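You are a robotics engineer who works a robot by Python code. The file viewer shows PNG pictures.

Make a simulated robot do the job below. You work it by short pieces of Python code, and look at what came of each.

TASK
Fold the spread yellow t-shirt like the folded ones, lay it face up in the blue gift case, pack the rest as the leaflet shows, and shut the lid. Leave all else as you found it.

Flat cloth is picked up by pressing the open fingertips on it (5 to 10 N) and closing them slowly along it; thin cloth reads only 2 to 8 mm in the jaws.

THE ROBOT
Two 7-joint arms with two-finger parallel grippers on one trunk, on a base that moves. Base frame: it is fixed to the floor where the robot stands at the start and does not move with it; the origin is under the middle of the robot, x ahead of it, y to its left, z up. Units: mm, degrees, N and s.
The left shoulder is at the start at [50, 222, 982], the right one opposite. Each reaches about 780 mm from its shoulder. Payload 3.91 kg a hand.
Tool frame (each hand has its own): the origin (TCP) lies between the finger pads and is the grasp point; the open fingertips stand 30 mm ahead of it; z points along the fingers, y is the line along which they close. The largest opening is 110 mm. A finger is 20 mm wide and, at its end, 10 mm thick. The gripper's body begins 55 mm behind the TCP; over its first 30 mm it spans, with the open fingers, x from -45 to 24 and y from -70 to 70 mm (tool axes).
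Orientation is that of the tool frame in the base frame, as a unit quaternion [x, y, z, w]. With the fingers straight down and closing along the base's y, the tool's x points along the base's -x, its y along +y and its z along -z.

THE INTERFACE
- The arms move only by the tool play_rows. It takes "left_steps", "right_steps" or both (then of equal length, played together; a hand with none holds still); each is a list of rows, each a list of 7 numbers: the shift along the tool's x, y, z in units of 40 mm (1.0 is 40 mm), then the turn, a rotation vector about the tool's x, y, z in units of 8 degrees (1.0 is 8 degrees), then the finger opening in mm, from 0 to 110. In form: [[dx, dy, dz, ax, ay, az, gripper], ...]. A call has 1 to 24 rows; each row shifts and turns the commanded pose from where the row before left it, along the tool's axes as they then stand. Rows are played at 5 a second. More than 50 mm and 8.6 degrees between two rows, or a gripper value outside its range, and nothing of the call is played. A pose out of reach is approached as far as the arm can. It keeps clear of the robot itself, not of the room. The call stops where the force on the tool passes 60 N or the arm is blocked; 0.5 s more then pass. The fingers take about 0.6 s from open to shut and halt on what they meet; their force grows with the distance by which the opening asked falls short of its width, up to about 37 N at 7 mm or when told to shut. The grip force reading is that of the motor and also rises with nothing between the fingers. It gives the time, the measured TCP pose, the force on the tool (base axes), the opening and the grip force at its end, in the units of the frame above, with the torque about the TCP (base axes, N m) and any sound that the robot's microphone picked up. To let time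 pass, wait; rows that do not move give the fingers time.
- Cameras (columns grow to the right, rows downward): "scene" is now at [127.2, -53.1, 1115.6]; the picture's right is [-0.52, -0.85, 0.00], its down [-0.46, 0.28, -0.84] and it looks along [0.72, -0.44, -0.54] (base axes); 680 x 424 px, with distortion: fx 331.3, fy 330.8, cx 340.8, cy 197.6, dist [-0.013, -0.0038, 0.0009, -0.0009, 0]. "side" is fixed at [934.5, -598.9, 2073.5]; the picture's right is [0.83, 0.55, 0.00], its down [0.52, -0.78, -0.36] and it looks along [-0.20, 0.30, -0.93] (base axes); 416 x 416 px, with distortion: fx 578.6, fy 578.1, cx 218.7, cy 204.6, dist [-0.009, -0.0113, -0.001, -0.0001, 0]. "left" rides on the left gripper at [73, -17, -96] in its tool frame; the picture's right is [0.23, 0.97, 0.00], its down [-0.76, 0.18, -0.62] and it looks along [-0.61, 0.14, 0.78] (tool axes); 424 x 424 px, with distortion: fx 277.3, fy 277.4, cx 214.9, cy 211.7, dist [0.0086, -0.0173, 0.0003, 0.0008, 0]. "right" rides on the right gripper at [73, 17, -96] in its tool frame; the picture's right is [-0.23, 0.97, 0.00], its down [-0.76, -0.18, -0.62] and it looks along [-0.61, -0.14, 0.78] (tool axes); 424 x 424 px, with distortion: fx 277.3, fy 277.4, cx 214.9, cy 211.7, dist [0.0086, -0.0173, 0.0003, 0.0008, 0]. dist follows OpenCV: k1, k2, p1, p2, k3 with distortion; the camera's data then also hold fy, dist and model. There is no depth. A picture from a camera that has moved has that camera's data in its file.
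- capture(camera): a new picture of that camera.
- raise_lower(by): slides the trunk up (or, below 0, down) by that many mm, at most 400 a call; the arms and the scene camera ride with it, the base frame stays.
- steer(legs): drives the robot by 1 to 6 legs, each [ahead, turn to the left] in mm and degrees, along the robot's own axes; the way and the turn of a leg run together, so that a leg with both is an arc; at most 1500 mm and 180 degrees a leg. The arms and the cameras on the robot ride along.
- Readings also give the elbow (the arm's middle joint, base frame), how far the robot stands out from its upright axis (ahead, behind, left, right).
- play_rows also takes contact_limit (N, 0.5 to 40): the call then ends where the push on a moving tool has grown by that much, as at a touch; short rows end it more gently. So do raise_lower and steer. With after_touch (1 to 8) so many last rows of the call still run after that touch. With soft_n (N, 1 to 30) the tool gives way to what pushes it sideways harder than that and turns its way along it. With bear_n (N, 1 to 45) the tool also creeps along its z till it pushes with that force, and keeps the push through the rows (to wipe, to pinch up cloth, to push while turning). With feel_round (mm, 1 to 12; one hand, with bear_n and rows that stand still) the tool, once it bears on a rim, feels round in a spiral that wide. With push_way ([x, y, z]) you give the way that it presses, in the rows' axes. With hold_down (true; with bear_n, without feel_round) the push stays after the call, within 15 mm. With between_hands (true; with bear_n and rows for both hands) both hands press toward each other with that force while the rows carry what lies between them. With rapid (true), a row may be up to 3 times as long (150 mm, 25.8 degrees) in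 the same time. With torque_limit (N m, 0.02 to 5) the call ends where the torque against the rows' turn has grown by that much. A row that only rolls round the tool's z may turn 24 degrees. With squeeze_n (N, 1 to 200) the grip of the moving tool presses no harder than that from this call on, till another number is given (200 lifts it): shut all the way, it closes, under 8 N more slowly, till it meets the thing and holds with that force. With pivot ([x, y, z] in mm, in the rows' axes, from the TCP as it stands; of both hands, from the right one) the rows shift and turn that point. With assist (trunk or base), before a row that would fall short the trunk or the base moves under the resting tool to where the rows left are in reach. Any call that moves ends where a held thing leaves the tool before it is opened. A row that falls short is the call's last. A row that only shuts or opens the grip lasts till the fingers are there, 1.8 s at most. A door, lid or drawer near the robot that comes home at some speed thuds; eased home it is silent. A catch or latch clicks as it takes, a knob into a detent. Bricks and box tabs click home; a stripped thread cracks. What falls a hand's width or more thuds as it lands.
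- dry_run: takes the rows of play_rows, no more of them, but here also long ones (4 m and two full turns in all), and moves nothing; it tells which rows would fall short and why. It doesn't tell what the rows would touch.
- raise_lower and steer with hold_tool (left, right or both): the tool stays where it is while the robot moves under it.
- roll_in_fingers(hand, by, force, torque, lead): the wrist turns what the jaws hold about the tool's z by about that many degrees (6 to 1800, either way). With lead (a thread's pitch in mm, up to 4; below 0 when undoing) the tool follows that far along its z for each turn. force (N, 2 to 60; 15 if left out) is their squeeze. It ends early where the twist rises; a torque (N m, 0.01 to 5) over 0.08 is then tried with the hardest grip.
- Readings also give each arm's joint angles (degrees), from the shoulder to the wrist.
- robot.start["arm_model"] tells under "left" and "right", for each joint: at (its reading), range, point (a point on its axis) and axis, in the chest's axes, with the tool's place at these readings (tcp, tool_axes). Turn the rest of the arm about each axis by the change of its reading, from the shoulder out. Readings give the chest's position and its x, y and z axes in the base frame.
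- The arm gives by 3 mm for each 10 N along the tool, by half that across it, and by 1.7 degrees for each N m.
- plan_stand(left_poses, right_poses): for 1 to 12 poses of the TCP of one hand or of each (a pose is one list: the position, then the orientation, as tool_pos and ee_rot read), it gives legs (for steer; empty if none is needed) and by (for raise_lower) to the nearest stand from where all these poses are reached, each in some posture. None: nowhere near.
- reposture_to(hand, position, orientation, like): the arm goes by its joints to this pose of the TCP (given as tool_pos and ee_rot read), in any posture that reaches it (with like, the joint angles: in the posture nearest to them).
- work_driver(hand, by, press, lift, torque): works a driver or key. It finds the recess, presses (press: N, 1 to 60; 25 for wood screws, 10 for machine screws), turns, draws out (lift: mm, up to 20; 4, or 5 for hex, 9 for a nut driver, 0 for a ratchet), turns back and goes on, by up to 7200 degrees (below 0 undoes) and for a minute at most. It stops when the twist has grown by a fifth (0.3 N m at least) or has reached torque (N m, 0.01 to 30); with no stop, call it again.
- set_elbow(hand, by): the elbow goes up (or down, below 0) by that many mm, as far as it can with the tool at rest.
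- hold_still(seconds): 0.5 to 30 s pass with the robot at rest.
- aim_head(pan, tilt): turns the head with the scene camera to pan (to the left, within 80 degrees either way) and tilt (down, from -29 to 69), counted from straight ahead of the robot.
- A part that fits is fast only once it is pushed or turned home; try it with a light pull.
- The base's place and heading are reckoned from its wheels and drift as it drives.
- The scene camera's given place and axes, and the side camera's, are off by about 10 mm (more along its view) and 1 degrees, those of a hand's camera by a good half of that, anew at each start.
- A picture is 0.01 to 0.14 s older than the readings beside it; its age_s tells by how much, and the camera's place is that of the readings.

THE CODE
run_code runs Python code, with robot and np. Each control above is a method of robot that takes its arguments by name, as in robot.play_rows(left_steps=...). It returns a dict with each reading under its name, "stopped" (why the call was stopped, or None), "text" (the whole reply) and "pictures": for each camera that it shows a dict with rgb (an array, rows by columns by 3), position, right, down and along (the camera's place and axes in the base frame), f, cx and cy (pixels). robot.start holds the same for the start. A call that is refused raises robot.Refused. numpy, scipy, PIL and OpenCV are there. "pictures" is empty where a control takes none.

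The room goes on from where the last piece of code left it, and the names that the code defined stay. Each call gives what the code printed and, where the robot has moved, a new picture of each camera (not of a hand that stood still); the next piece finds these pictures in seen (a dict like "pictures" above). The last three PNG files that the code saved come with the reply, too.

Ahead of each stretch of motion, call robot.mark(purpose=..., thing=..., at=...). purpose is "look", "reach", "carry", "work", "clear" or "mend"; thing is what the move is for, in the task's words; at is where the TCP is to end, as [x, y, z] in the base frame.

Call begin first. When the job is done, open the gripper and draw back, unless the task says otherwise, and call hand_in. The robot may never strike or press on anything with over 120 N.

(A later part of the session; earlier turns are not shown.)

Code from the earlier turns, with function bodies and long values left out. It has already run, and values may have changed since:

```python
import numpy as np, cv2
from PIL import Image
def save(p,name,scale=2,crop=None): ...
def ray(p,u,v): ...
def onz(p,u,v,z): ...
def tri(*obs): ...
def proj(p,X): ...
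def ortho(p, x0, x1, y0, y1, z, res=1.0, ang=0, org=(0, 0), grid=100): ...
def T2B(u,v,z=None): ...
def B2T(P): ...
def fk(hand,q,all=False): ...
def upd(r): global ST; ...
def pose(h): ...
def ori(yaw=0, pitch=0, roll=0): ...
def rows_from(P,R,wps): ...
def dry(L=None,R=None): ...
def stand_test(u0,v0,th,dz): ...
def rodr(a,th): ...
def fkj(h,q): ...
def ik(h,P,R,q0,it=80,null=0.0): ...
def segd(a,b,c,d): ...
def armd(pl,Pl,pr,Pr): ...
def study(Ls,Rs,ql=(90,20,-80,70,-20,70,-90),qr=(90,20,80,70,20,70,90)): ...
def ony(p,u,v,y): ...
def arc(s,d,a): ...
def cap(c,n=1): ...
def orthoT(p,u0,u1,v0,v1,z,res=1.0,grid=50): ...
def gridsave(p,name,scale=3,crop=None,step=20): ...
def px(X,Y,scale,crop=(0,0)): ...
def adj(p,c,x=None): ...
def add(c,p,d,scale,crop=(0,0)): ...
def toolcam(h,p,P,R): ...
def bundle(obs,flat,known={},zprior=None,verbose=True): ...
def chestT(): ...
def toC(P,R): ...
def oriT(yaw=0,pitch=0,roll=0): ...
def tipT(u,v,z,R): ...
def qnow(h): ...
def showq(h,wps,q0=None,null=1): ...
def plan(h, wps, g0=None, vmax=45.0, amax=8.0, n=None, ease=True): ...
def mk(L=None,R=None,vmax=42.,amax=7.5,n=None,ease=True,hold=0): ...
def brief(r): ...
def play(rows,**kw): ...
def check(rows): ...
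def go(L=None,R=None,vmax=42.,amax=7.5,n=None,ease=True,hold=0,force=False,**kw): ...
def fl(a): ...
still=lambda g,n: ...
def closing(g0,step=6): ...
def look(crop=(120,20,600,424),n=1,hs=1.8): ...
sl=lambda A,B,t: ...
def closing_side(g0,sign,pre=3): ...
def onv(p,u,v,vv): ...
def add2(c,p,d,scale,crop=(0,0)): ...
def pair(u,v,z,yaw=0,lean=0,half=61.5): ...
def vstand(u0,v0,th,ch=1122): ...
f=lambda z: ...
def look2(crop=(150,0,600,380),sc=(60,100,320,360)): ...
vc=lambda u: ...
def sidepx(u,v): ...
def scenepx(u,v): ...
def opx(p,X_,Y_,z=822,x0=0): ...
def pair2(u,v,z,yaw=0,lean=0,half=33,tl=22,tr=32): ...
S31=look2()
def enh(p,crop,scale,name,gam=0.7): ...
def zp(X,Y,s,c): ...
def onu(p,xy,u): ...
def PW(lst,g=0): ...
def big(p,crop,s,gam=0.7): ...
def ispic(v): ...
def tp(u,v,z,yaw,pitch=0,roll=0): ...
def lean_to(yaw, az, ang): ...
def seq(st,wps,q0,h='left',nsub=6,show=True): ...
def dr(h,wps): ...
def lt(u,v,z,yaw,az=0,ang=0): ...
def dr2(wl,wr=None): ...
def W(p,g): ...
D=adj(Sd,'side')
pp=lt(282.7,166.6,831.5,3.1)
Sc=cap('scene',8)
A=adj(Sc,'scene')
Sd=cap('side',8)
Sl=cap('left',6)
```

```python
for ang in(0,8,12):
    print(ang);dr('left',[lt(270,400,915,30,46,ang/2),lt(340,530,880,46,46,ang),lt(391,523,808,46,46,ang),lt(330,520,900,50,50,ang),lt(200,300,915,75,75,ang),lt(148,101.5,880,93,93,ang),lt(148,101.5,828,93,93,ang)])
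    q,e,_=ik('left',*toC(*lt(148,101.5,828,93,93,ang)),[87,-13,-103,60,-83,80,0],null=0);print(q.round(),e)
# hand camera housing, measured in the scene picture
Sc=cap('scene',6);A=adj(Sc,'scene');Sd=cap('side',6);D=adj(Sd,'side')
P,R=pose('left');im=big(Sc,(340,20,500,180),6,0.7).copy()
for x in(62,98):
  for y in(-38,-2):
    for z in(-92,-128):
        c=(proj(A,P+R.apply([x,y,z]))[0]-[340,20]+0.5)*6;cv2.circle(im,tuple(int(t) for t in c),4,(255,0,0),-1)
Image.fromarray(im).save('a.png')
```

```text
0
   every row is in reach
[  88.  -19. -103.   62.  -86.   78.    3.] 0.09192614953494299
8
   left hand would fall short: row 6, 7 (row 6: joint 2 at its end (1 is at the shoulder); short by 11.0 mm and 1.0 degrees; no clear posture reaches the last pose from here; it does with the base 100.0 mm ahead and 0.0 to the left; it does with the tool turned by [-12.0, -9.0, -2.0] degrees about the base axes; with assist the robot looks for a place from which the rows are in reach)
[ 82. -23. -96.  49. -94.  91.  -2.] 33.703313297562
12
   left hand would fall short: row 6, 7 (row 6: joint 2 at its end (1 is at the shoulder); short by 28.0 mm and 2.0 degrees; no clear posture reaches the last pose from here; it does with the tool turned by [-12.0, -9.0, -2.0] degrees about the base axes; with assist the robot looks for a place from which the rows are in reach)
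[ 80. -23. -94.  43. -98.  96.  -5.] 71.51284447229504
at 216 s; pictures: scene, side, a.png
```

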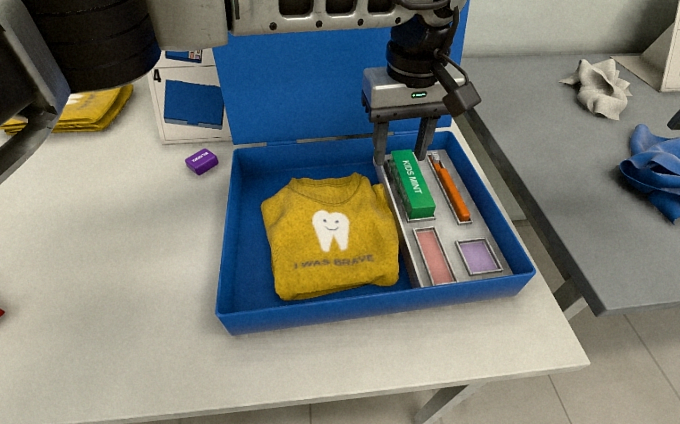

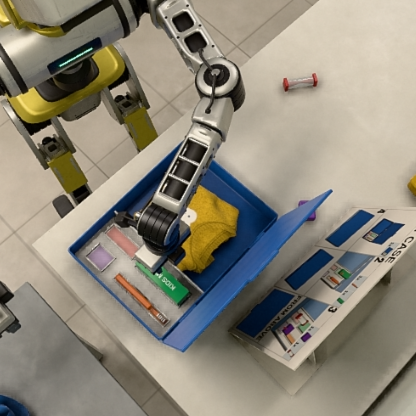

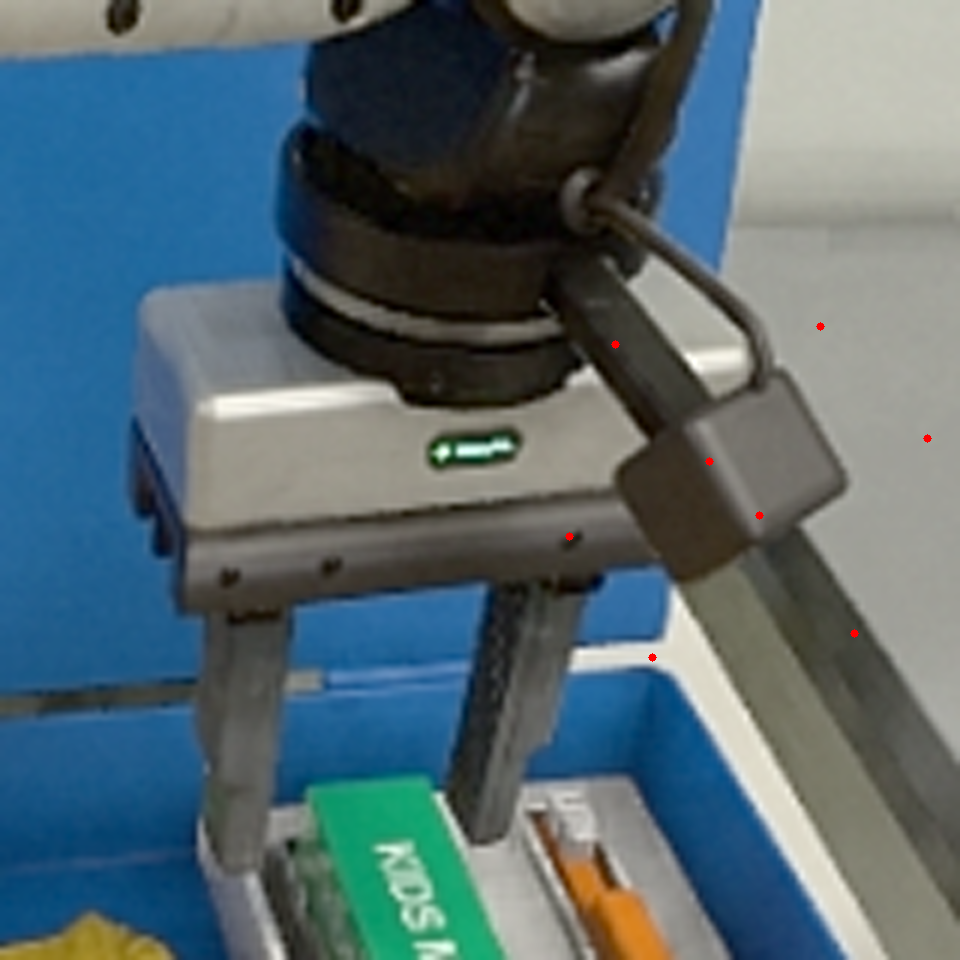

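```python
L=[W(lt(268,400,915,28),58),W(lt(300,515,900,42),64),W(lt(350,552,880,46),66),W(lt(389,525,858,46),66)]
robot.mark(purpose='reach',thing='floss',at=list(map(float,lt(391,523,808,46)[0])))
r=go(L,None,vmax=40,hold=1)
Sl=cap('left',8);Ll=adj(Sl,'left');Sc=cap('scene',8);A=adj(Sc,'scene');Sd=cap('side',6);D=adj(Sd,'side')
Image.fromarray(big(Sl,(0,0,424,300),3,1.0)).save('c.png')
Image.fromarray(np.hstack([orthoT(p,350,430,480,560,z,0.16,grid=10) for p,z in((Ll,818),(A,818))])).save('a.png')
Image.fromarray(big(Sd,(260,130,380,250),7,0.9)).save('b.png')
```

```text
dry: every row is in reach
t 219.1 stopped: None
  left tipT [387.  525.2 859.4] F [1.4, -0.6, 0.4] w 64.2 gf 0.0 q [94.0, 38.0, -106.0, 65.0, -82.0, 79.0, -99.0]
  right tipT [ 170.9 -110.3  989.7] F [0.7, 1.1, -0.3] w 49.8 gf 0.0 q [92.0, 66.0, -76.0, 93.0, 92.0, -106.0, -72.0]
   ["left joints allow a turn about the tool's z of: [70.0, -270.0]"]
at 219 s; pictures: scene, left, side, c.png, a.png, b.png
```

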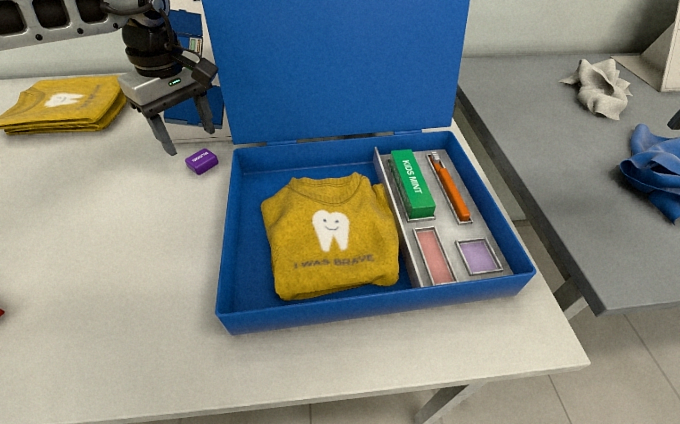

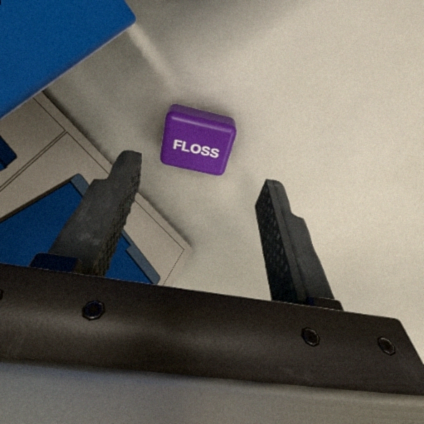

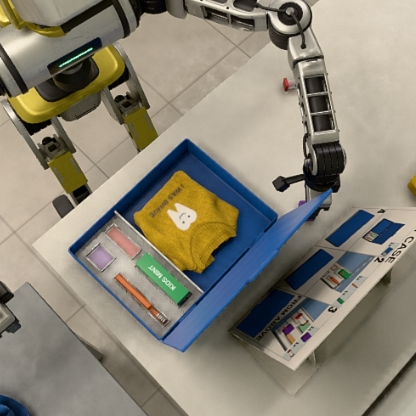

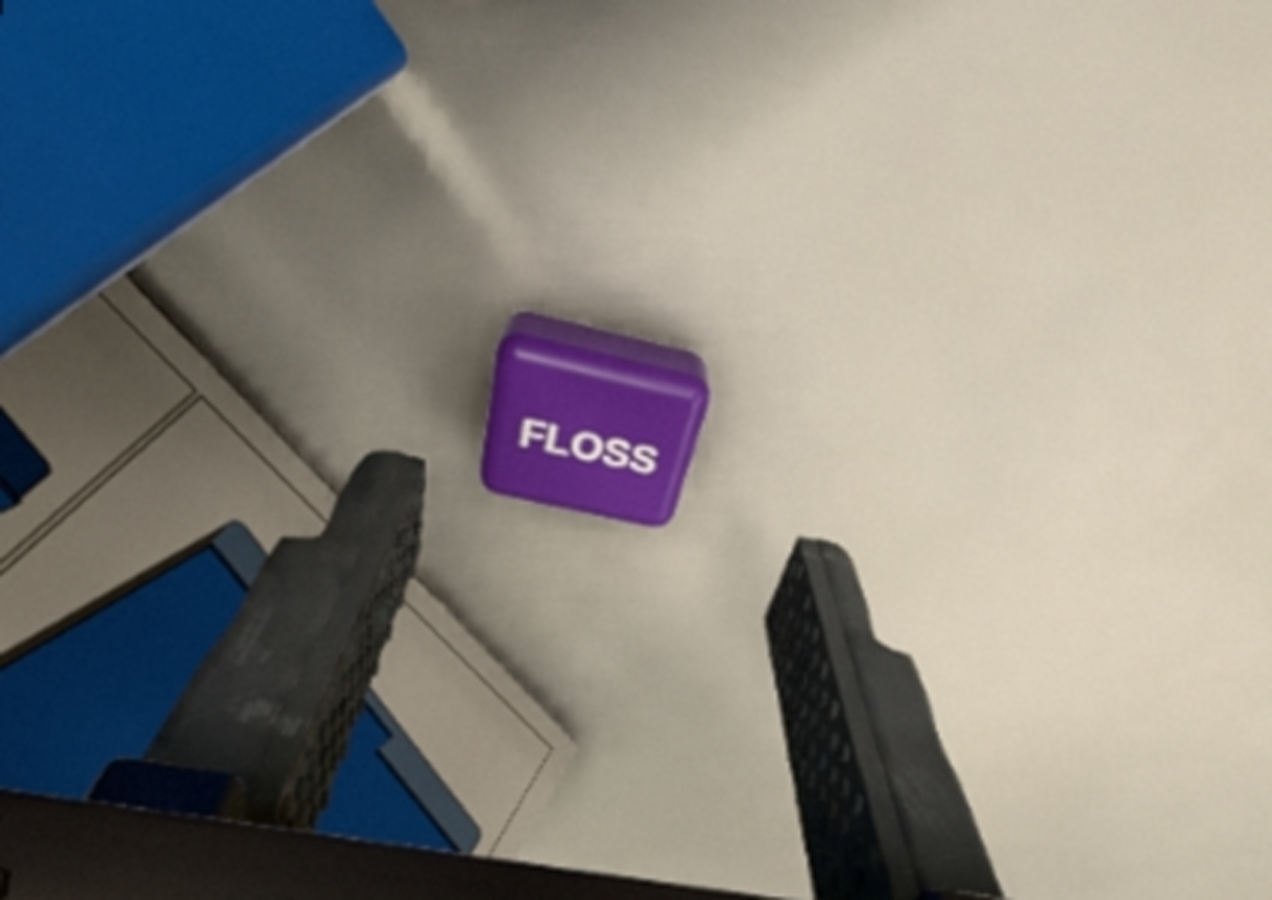

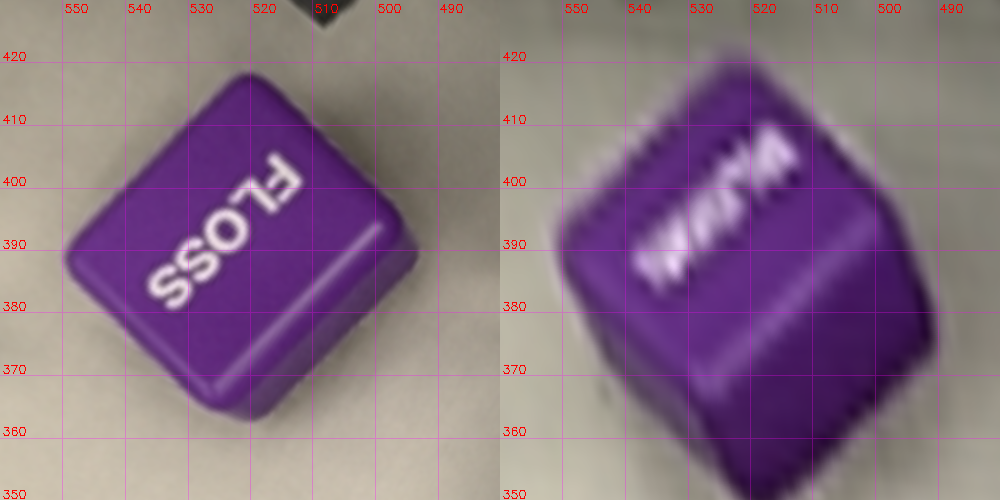

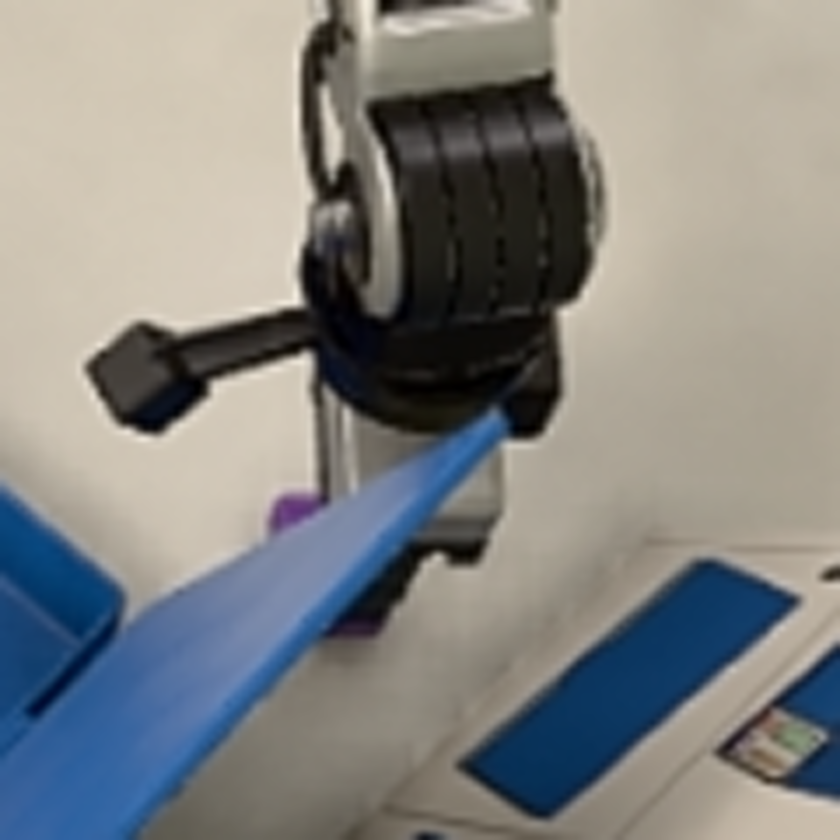

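```python
g=lt(390.7,523.1,808.5,45.8)
r=go([W(lt(390.2,523.5,835,45.8),62),W(g,59)],None,vmax=18)
r=play({'left_steps':still(0,1)},squeeze_n=12)
Sl=cap('left',6);Ll=adj(Sl,'left');GF=pose('left')
Image.fromarray(big(Sl,(100,60,330,280),4,1.0)).save('c.png')
Image.fromarray(np.hstack([orthoT(Ll,350,430,480,560,z,0.16,grid=10) for z in(817,803)])).save('a.png')
```

```text
dry: every row is in reach
t 220.5 stopped: None
  left tipT [390.7 523.5 808.4] F [1.3, 0.1, 1.4] w 58.2 gf 0.0 q [88.0, 36.0, -106.0, 61.0, -83.0, 74.0, -101.0]
  right tipT [ 170.9 -110.2  989.8] F [0.7, 1.1, -0.1] w 49.8 gf 0.0 q [92.0, 66.0, -76.0, 93.0, 92.0, -106.0, -72.0]
   ["left joints allow a turn about the tool's z of: [70.0, -270.0]"]
t 221.9 stopped: None
  left tipT [390.8 523.4 808.1] F [1.3, 0.1, 1.4] w 45.3 gf 10.7 q [88.0, 36.0, -106.0, 61.0, -83.0, 74.0, -101.0]
  right tipT [ 170.9 -110.2  989.8] F [0.7, 1.1, -0.2] w 49.8 gf 0.0 q [92.0, 66.0, -76.0, 93.0, 92.0, -106.0, -72.0]
   ["left joints allow a turn about the tool's z of: [70.0, -270.0]"]
at 222 s; pictures: scene, left, side, c.png, a.png
```

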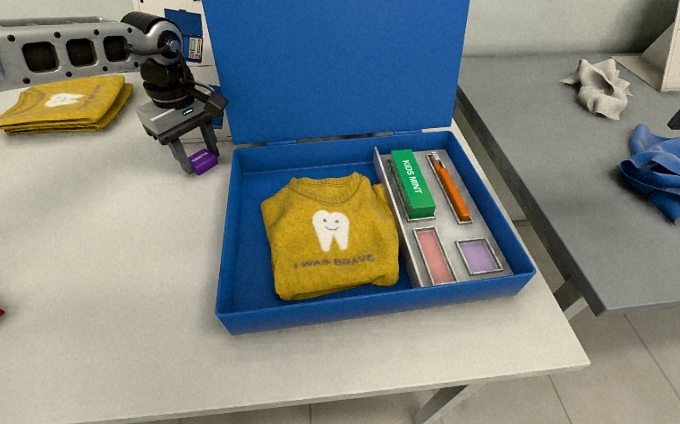

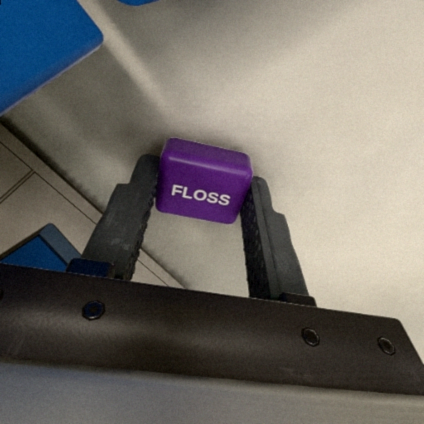

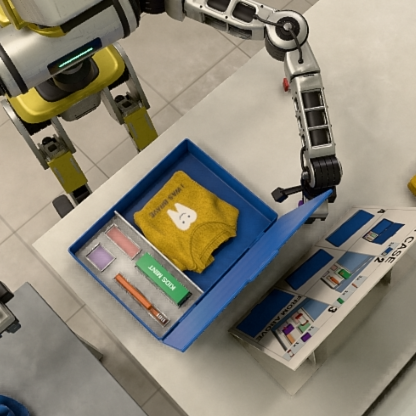

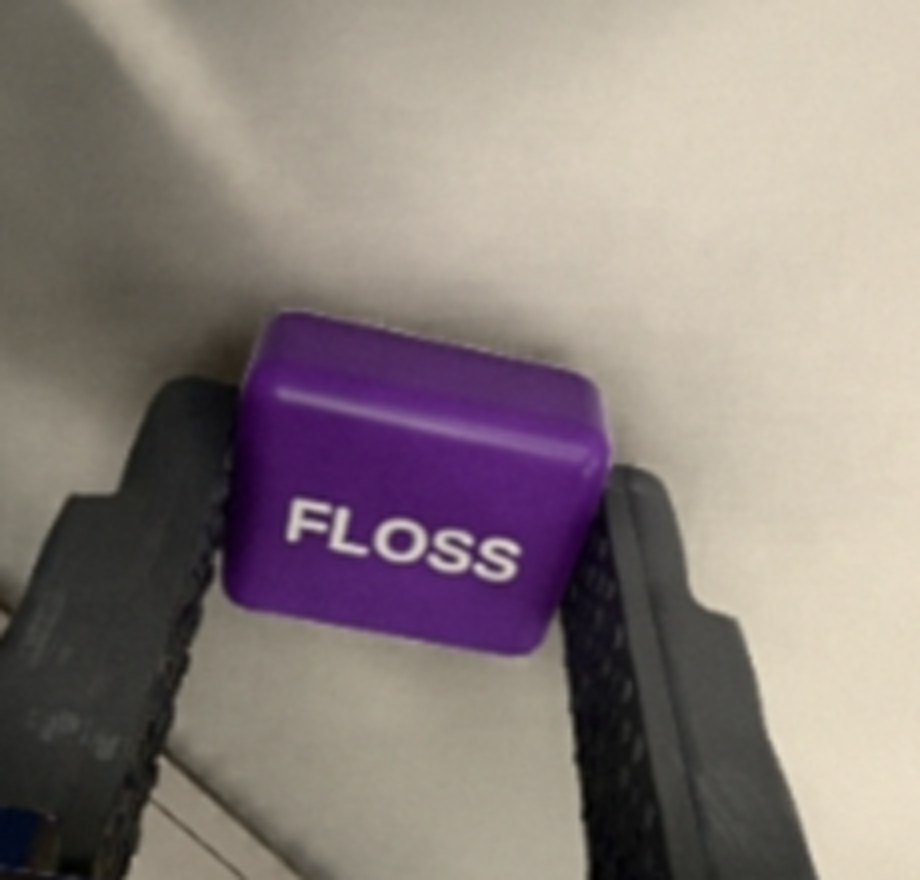

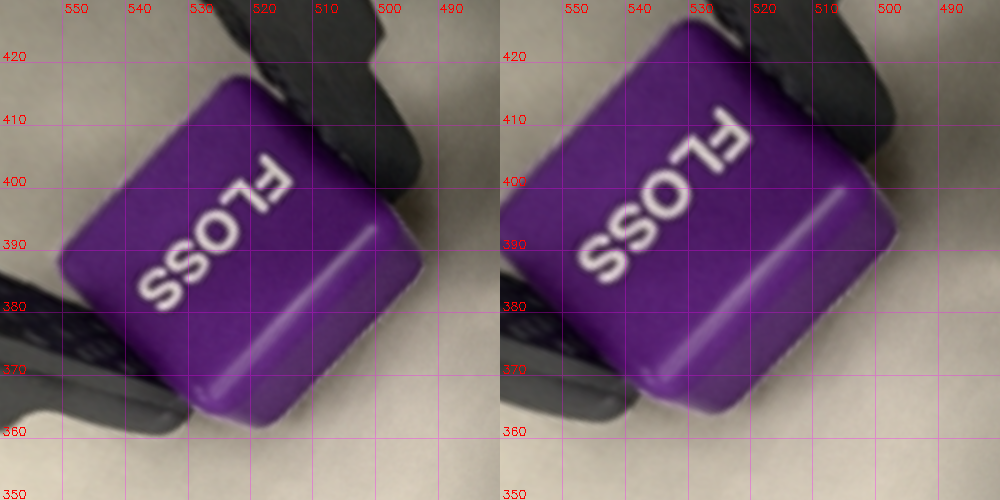

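```python
pf=lt(148.3,102.2,846,93.1)
L=[W(lt(382,530,845,46),0),W(lt(335,545,885,47),0),W(lt(255,460,910,58),0),W(lt(175,250,905,80),0),W(lt(150,115,885,92),0),W(pf,0)]
robot.mark(purpose='carry',thing='floss',at=list(map(float,lt(148.3,102.2,828,93.1)[0])))
r=go(L,None,vmax=42,hold=1)
Sl=cap('left',8);Ll=adj(Sl,'left');Sc=cap('scene',6);A=adj(Sc,'scene')
Image.fromarray(big(Sl,(60,40,360,280),4,1.0)).save('c.png')
P,R=pose('left');tipn=B2T(P+R.apply([0,0,30]));print(tipn,'rot err',np.degrees((R*pf[1].inv()).as_rotvec()).round(2))
Image.fromarray(np.hstack([orthoT(Ll,105,205,70,185,z,0.18,grid=5) for z in(tipn[2]-5,825.5)])).save('a.png')
```

```text
dry: every row is in reach
t 226.0 stopped: None
  left tipT [147.7 101.8 847. ] F [1.9, 0.0, 1.2] w 45.3 gf 10.7 q [92.0, -20.0, -105.0, 62.0, -80.0, 77.0, 2.0]
  right tipT [ 170.9 -110.   989.9] F [0.2, -0.1, -0.1] w 49.8 gf 0.1 q [92.0, 66.0, -76.0, 93.0, 92.0, -106.0, -72.0]
   ["left joints allow a turn about the tool's z of: [170.0, -170.0]"]
[147.7 101.8 847. ] rot err [ 0.1  0.4 -0.2]
at 226 s; pictures: scene, left, side, c.png, a.png
```

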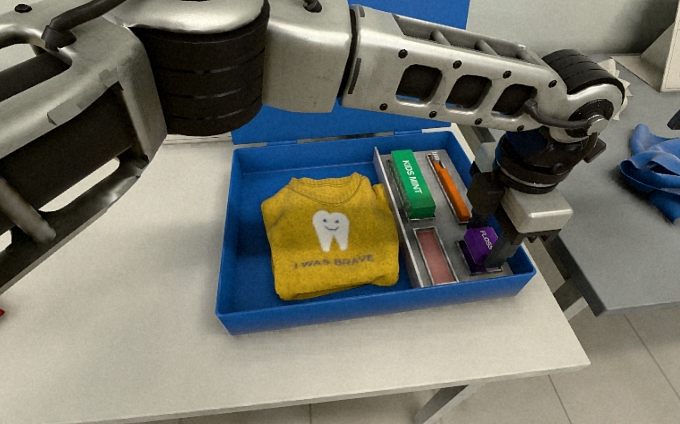

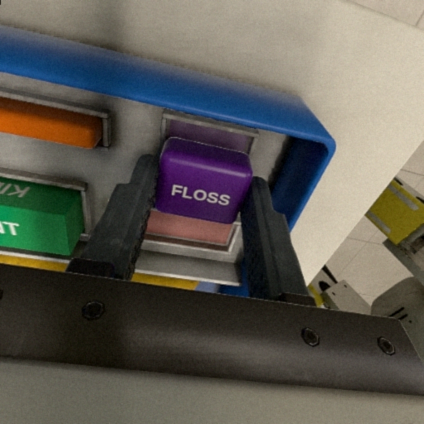

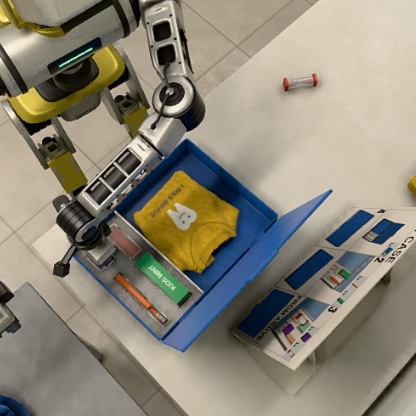

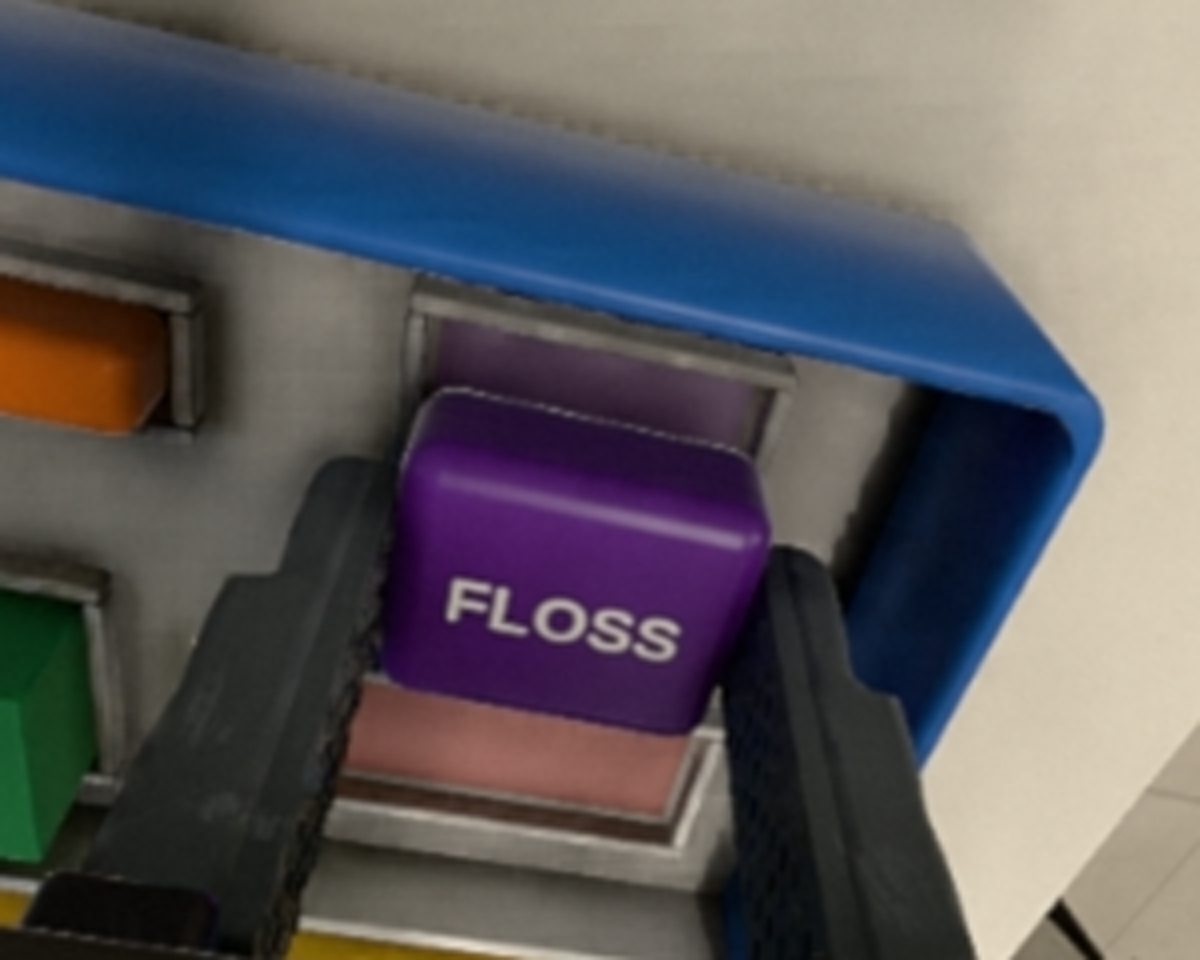

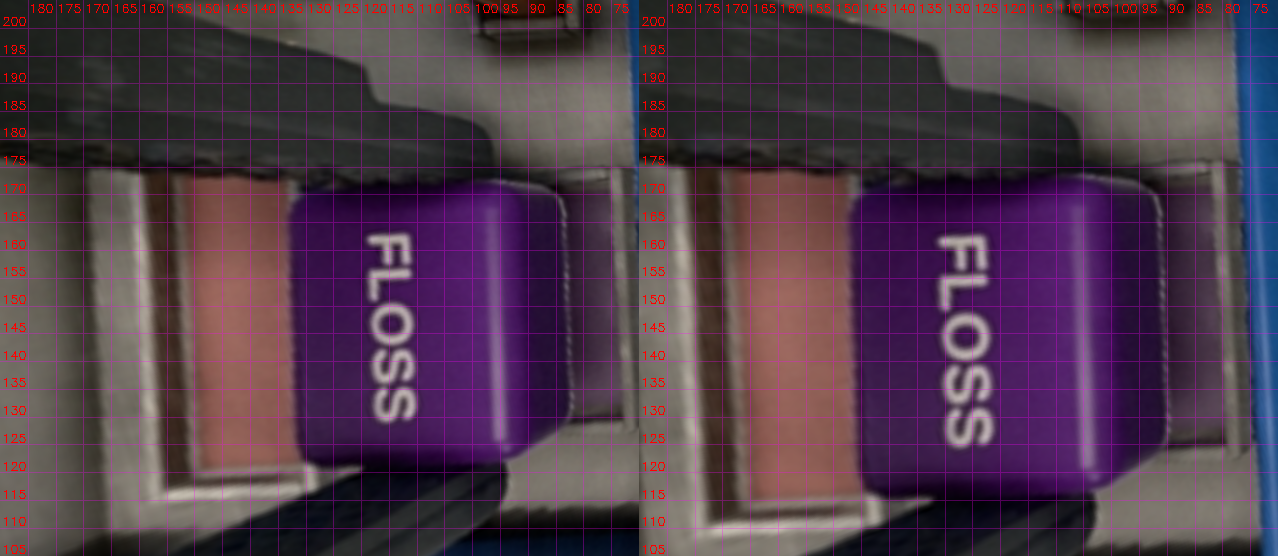

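```python
pf=lt(147.9,102.4,828.0,93.1)
r=go([W(lt(147.9,102.4,835,93.1),0),W(pf,0)],None,n=6,hold=1)
Sl=cap('left',6);Ll=adj(Sl,'left');Sc=cap('scene',8);A=adj(Sc,'scene')
Image.fromarray(big(Sl,(110,90,300,250),5,0.8)).save('c.png')
Image.fromarray(big(Sc,(420,205,530,300),8,0.7)).save('a.png')
```

```text
dry: every row is in reach
t 227.6 stopped: None
  left tipT [147.8 101.6 832.3] F [-0.3, -1.7, 9.2] w 45.6 gf 11.2 q [91.0, -20.0, -106.0, 62.0, -81.0, 76.0, 3.0]
  right tipT [ 170.6 -110.2  989.7] F [-0.4, 0.1, 0.3] w 49.8 gf 0.1 q [92.0, 66.0, -76.0, 93.0, 92.0, -106.0, -72.0]
   ["left joints allow a turn about the tool's z of: [170.0, -170.0]"]
at 228 s; pictures: scene, left, side, c.png, a.png
```

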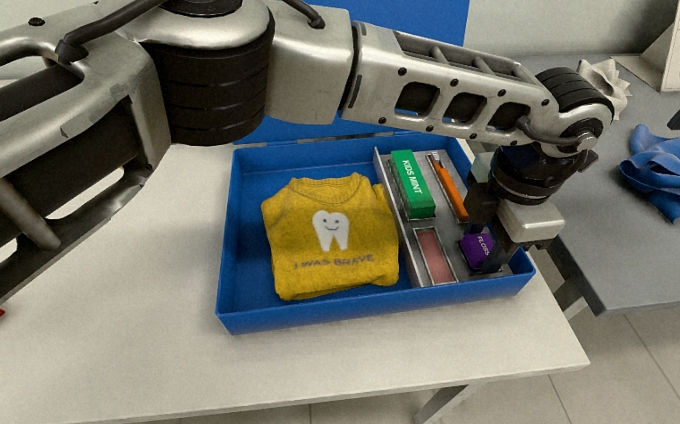

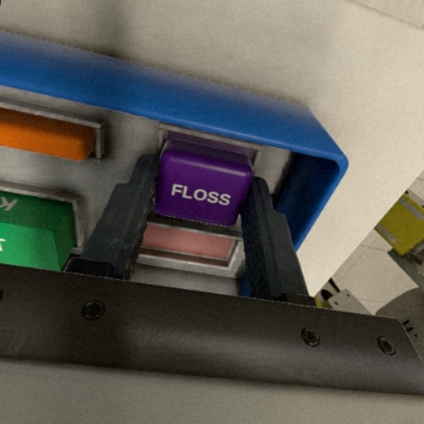

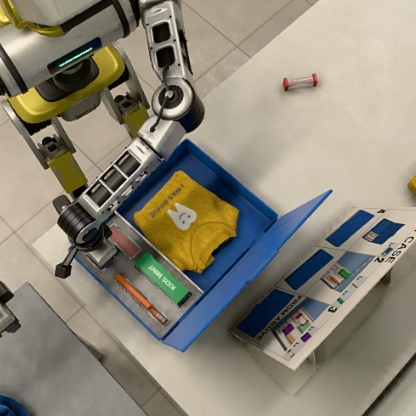

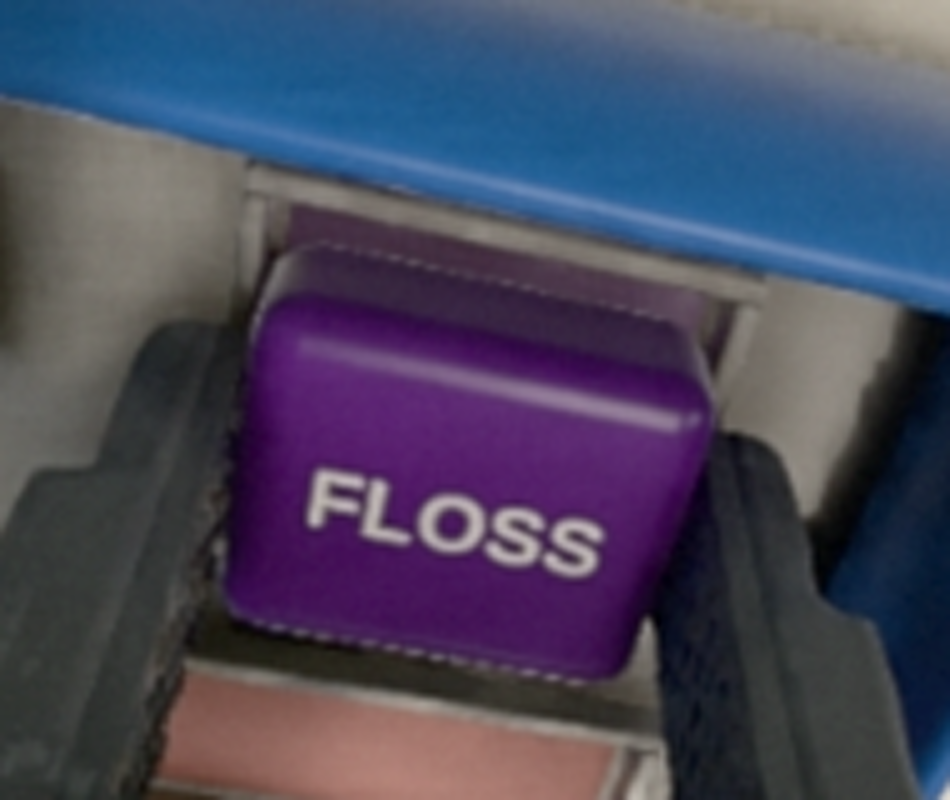

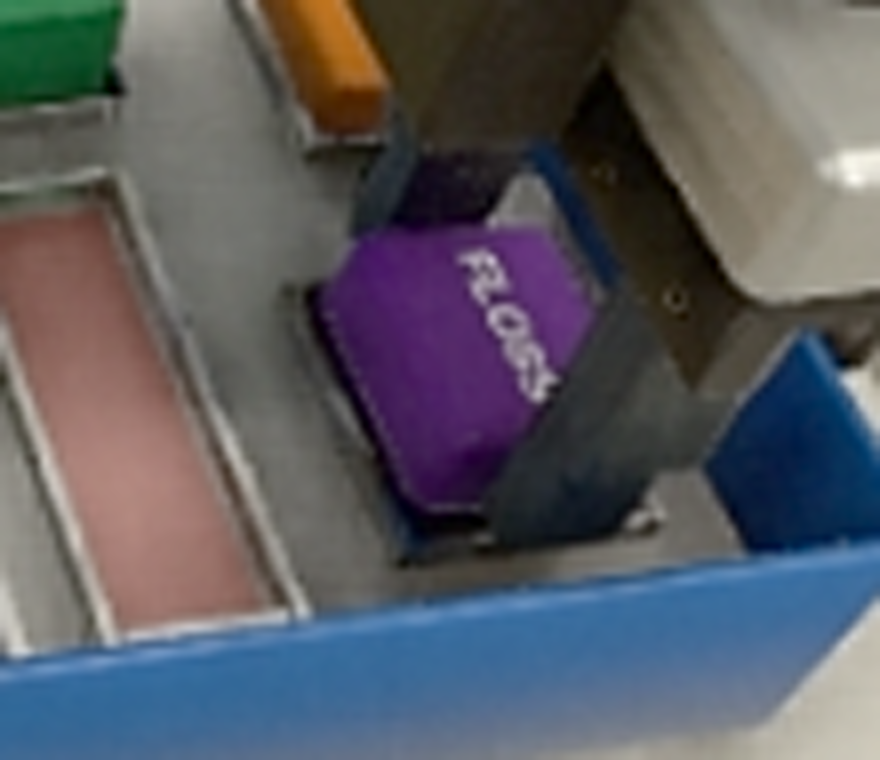

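```python
pf=lt(147.9,99.8,829.0,93.1)
r=go([W(lt(147.9,100.6,833.2,93.1),0),W(lt(147.9,99.8,832.6,93.1),0),W(pf,0)],None,n=5,hold=2,ease=False)
Sl=cap('left',6);Ll=adj(Sl,'left');Sc=cap('scene',8);A=adj(Sc,'scene')
Image.fromarray(big(Sl,(110,90,300,250),5,0.8)).save('c.png')
Image.fromarray(big(Sc,(420,205,530,300),8,0.7)).save('a.png')
```

```text
dry: every row is in reach
t 229.1 stopped: None
  left tipT [147.8 101.  828.4] F [0.9, 2.7, 8.6] w 45.3 gf 10.8 q [90.0, -20.0, -106.0, 62.0, -82.0, 75.0, 3.0]
  right tipT [ 170.6 -109.8  990.1] F [-0.8, 0.5, 0.2] w 49.8 gf 0.0 q [92.0, 66.0, -76.0, 93.0, 92.0, -106.0, -72.0]
   ["left joints allow a turn about the tool's z of: [170.0, -170.0]"]
at 229 s; pictures: scene, left, side, c.png, a.png
```

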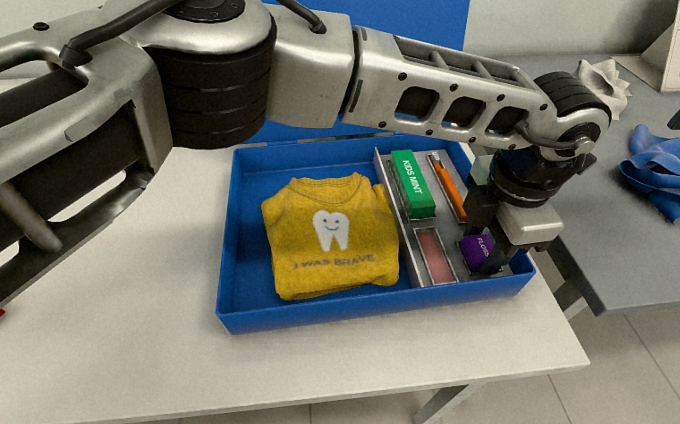

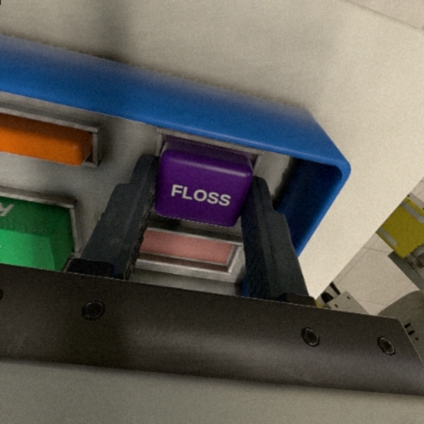

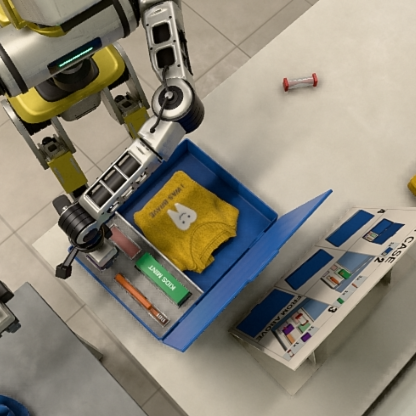

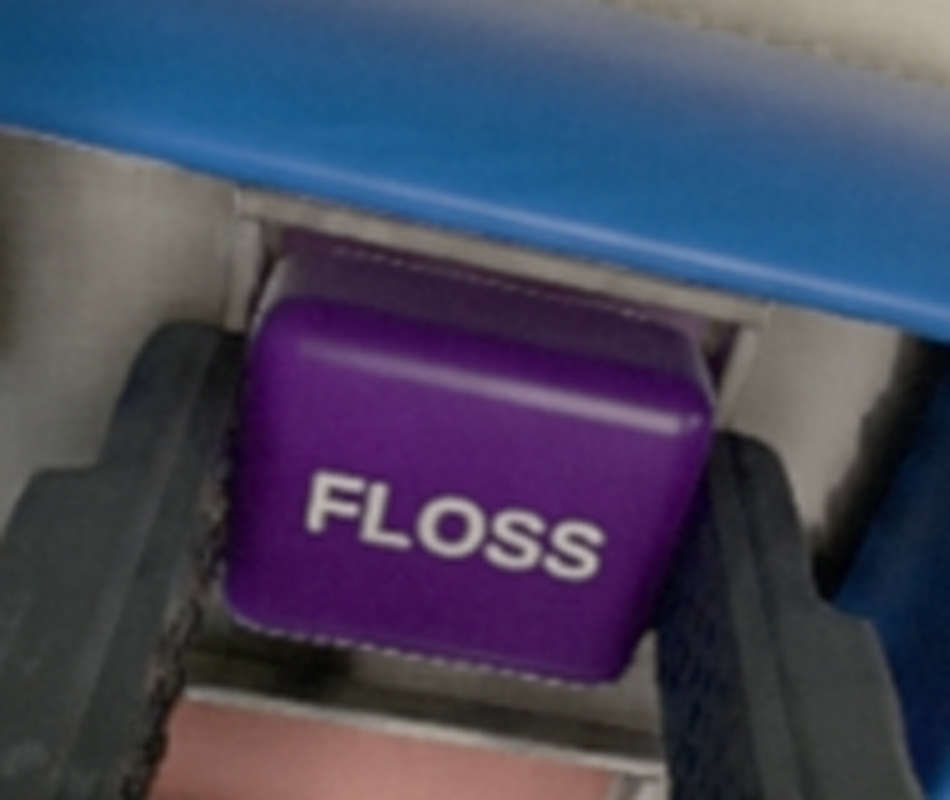

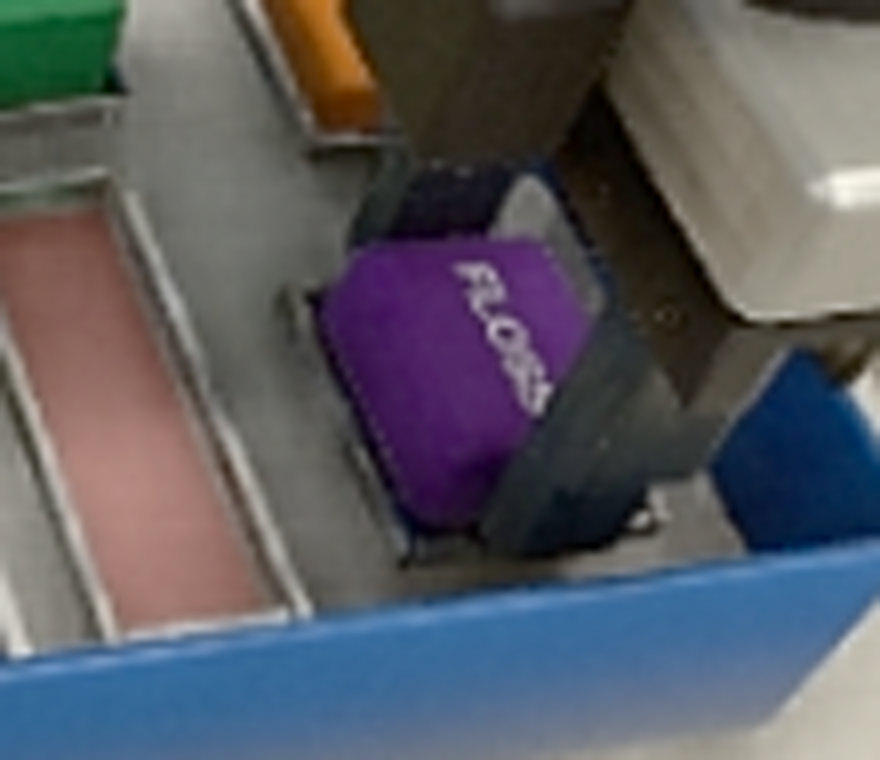

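```python
robot.mark(purpose='clear',thing='floss',at=list(map(float,lt(148,125,895,90)[0])))
r=play({'left_steps':[[0,0,-3/40,0,0,0,52.]]+still(52,1)})
r=go([W(lt(147.9,101.5,856,93.1),52),W(lt(148,128,895,90),50)],None,vmax=28)
Sl=cap('left',8);Ll=adj(Sl,'left');Sc=cap('scene',8);A=adj(Sc,'scene');Sd=cap('side',8);D=adj(Sd,'side')
Image.fromarray(big(Sl,(0,0,400,280),3,0.8)).save('c.png')
Image.fromarray(big(Sc,(400,195,530,300),7,0.7)).save('a.png')
Image.fromarray(np.hstack([orthoT(Ll,95,225,65,205,826,0.2,grid=10),orthoT(D,85,215,700,840,815,0.2,grid=10)])).save('b.png')
```

```text
t 230.0 stopped: None
  left tipT [147.6 100.9 828.1] F [0.8, -0.9, 1.6] w 52.5 gf 0.1 q [90.0, -20.0, -107.0, 61.0, -82.0, 76.0, 2.0]
  right tipT [ 170.9 -110.3  989.9] F [-1.3, -0.4, 0.1] w 49.8 gf 0.0 q [92.0, 66.0, -76.0, 93.0, 92.0, -106.0, -72.0]
   ["left joints allow a turn about the tool's z of: [170.0, -170.0]"]
dry: every row is in reach
t 231.3 stopped: None
  left tipT [148.5 128.7 894.9] F [-0.2, -0.8, 1.2] w 49.5 gf 0.1 q [98.0, -12.0, -101.0, 73.0, -78.0, 80.0, 3.0]
  right tipT [ 170.8 -110.3  989.8] F [-1.3, -1.0, 0.1] w 49.8 gf 0.2 q [92.0, 66.0, -76.0, 93.0, 92.0, -106.0, -72.0]
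   ["left joints allow a turn about the tool's z of: [170.0, -180.0]"]
at 231 s; pictures: scene, left, side, c.png, a.png, b.png
```

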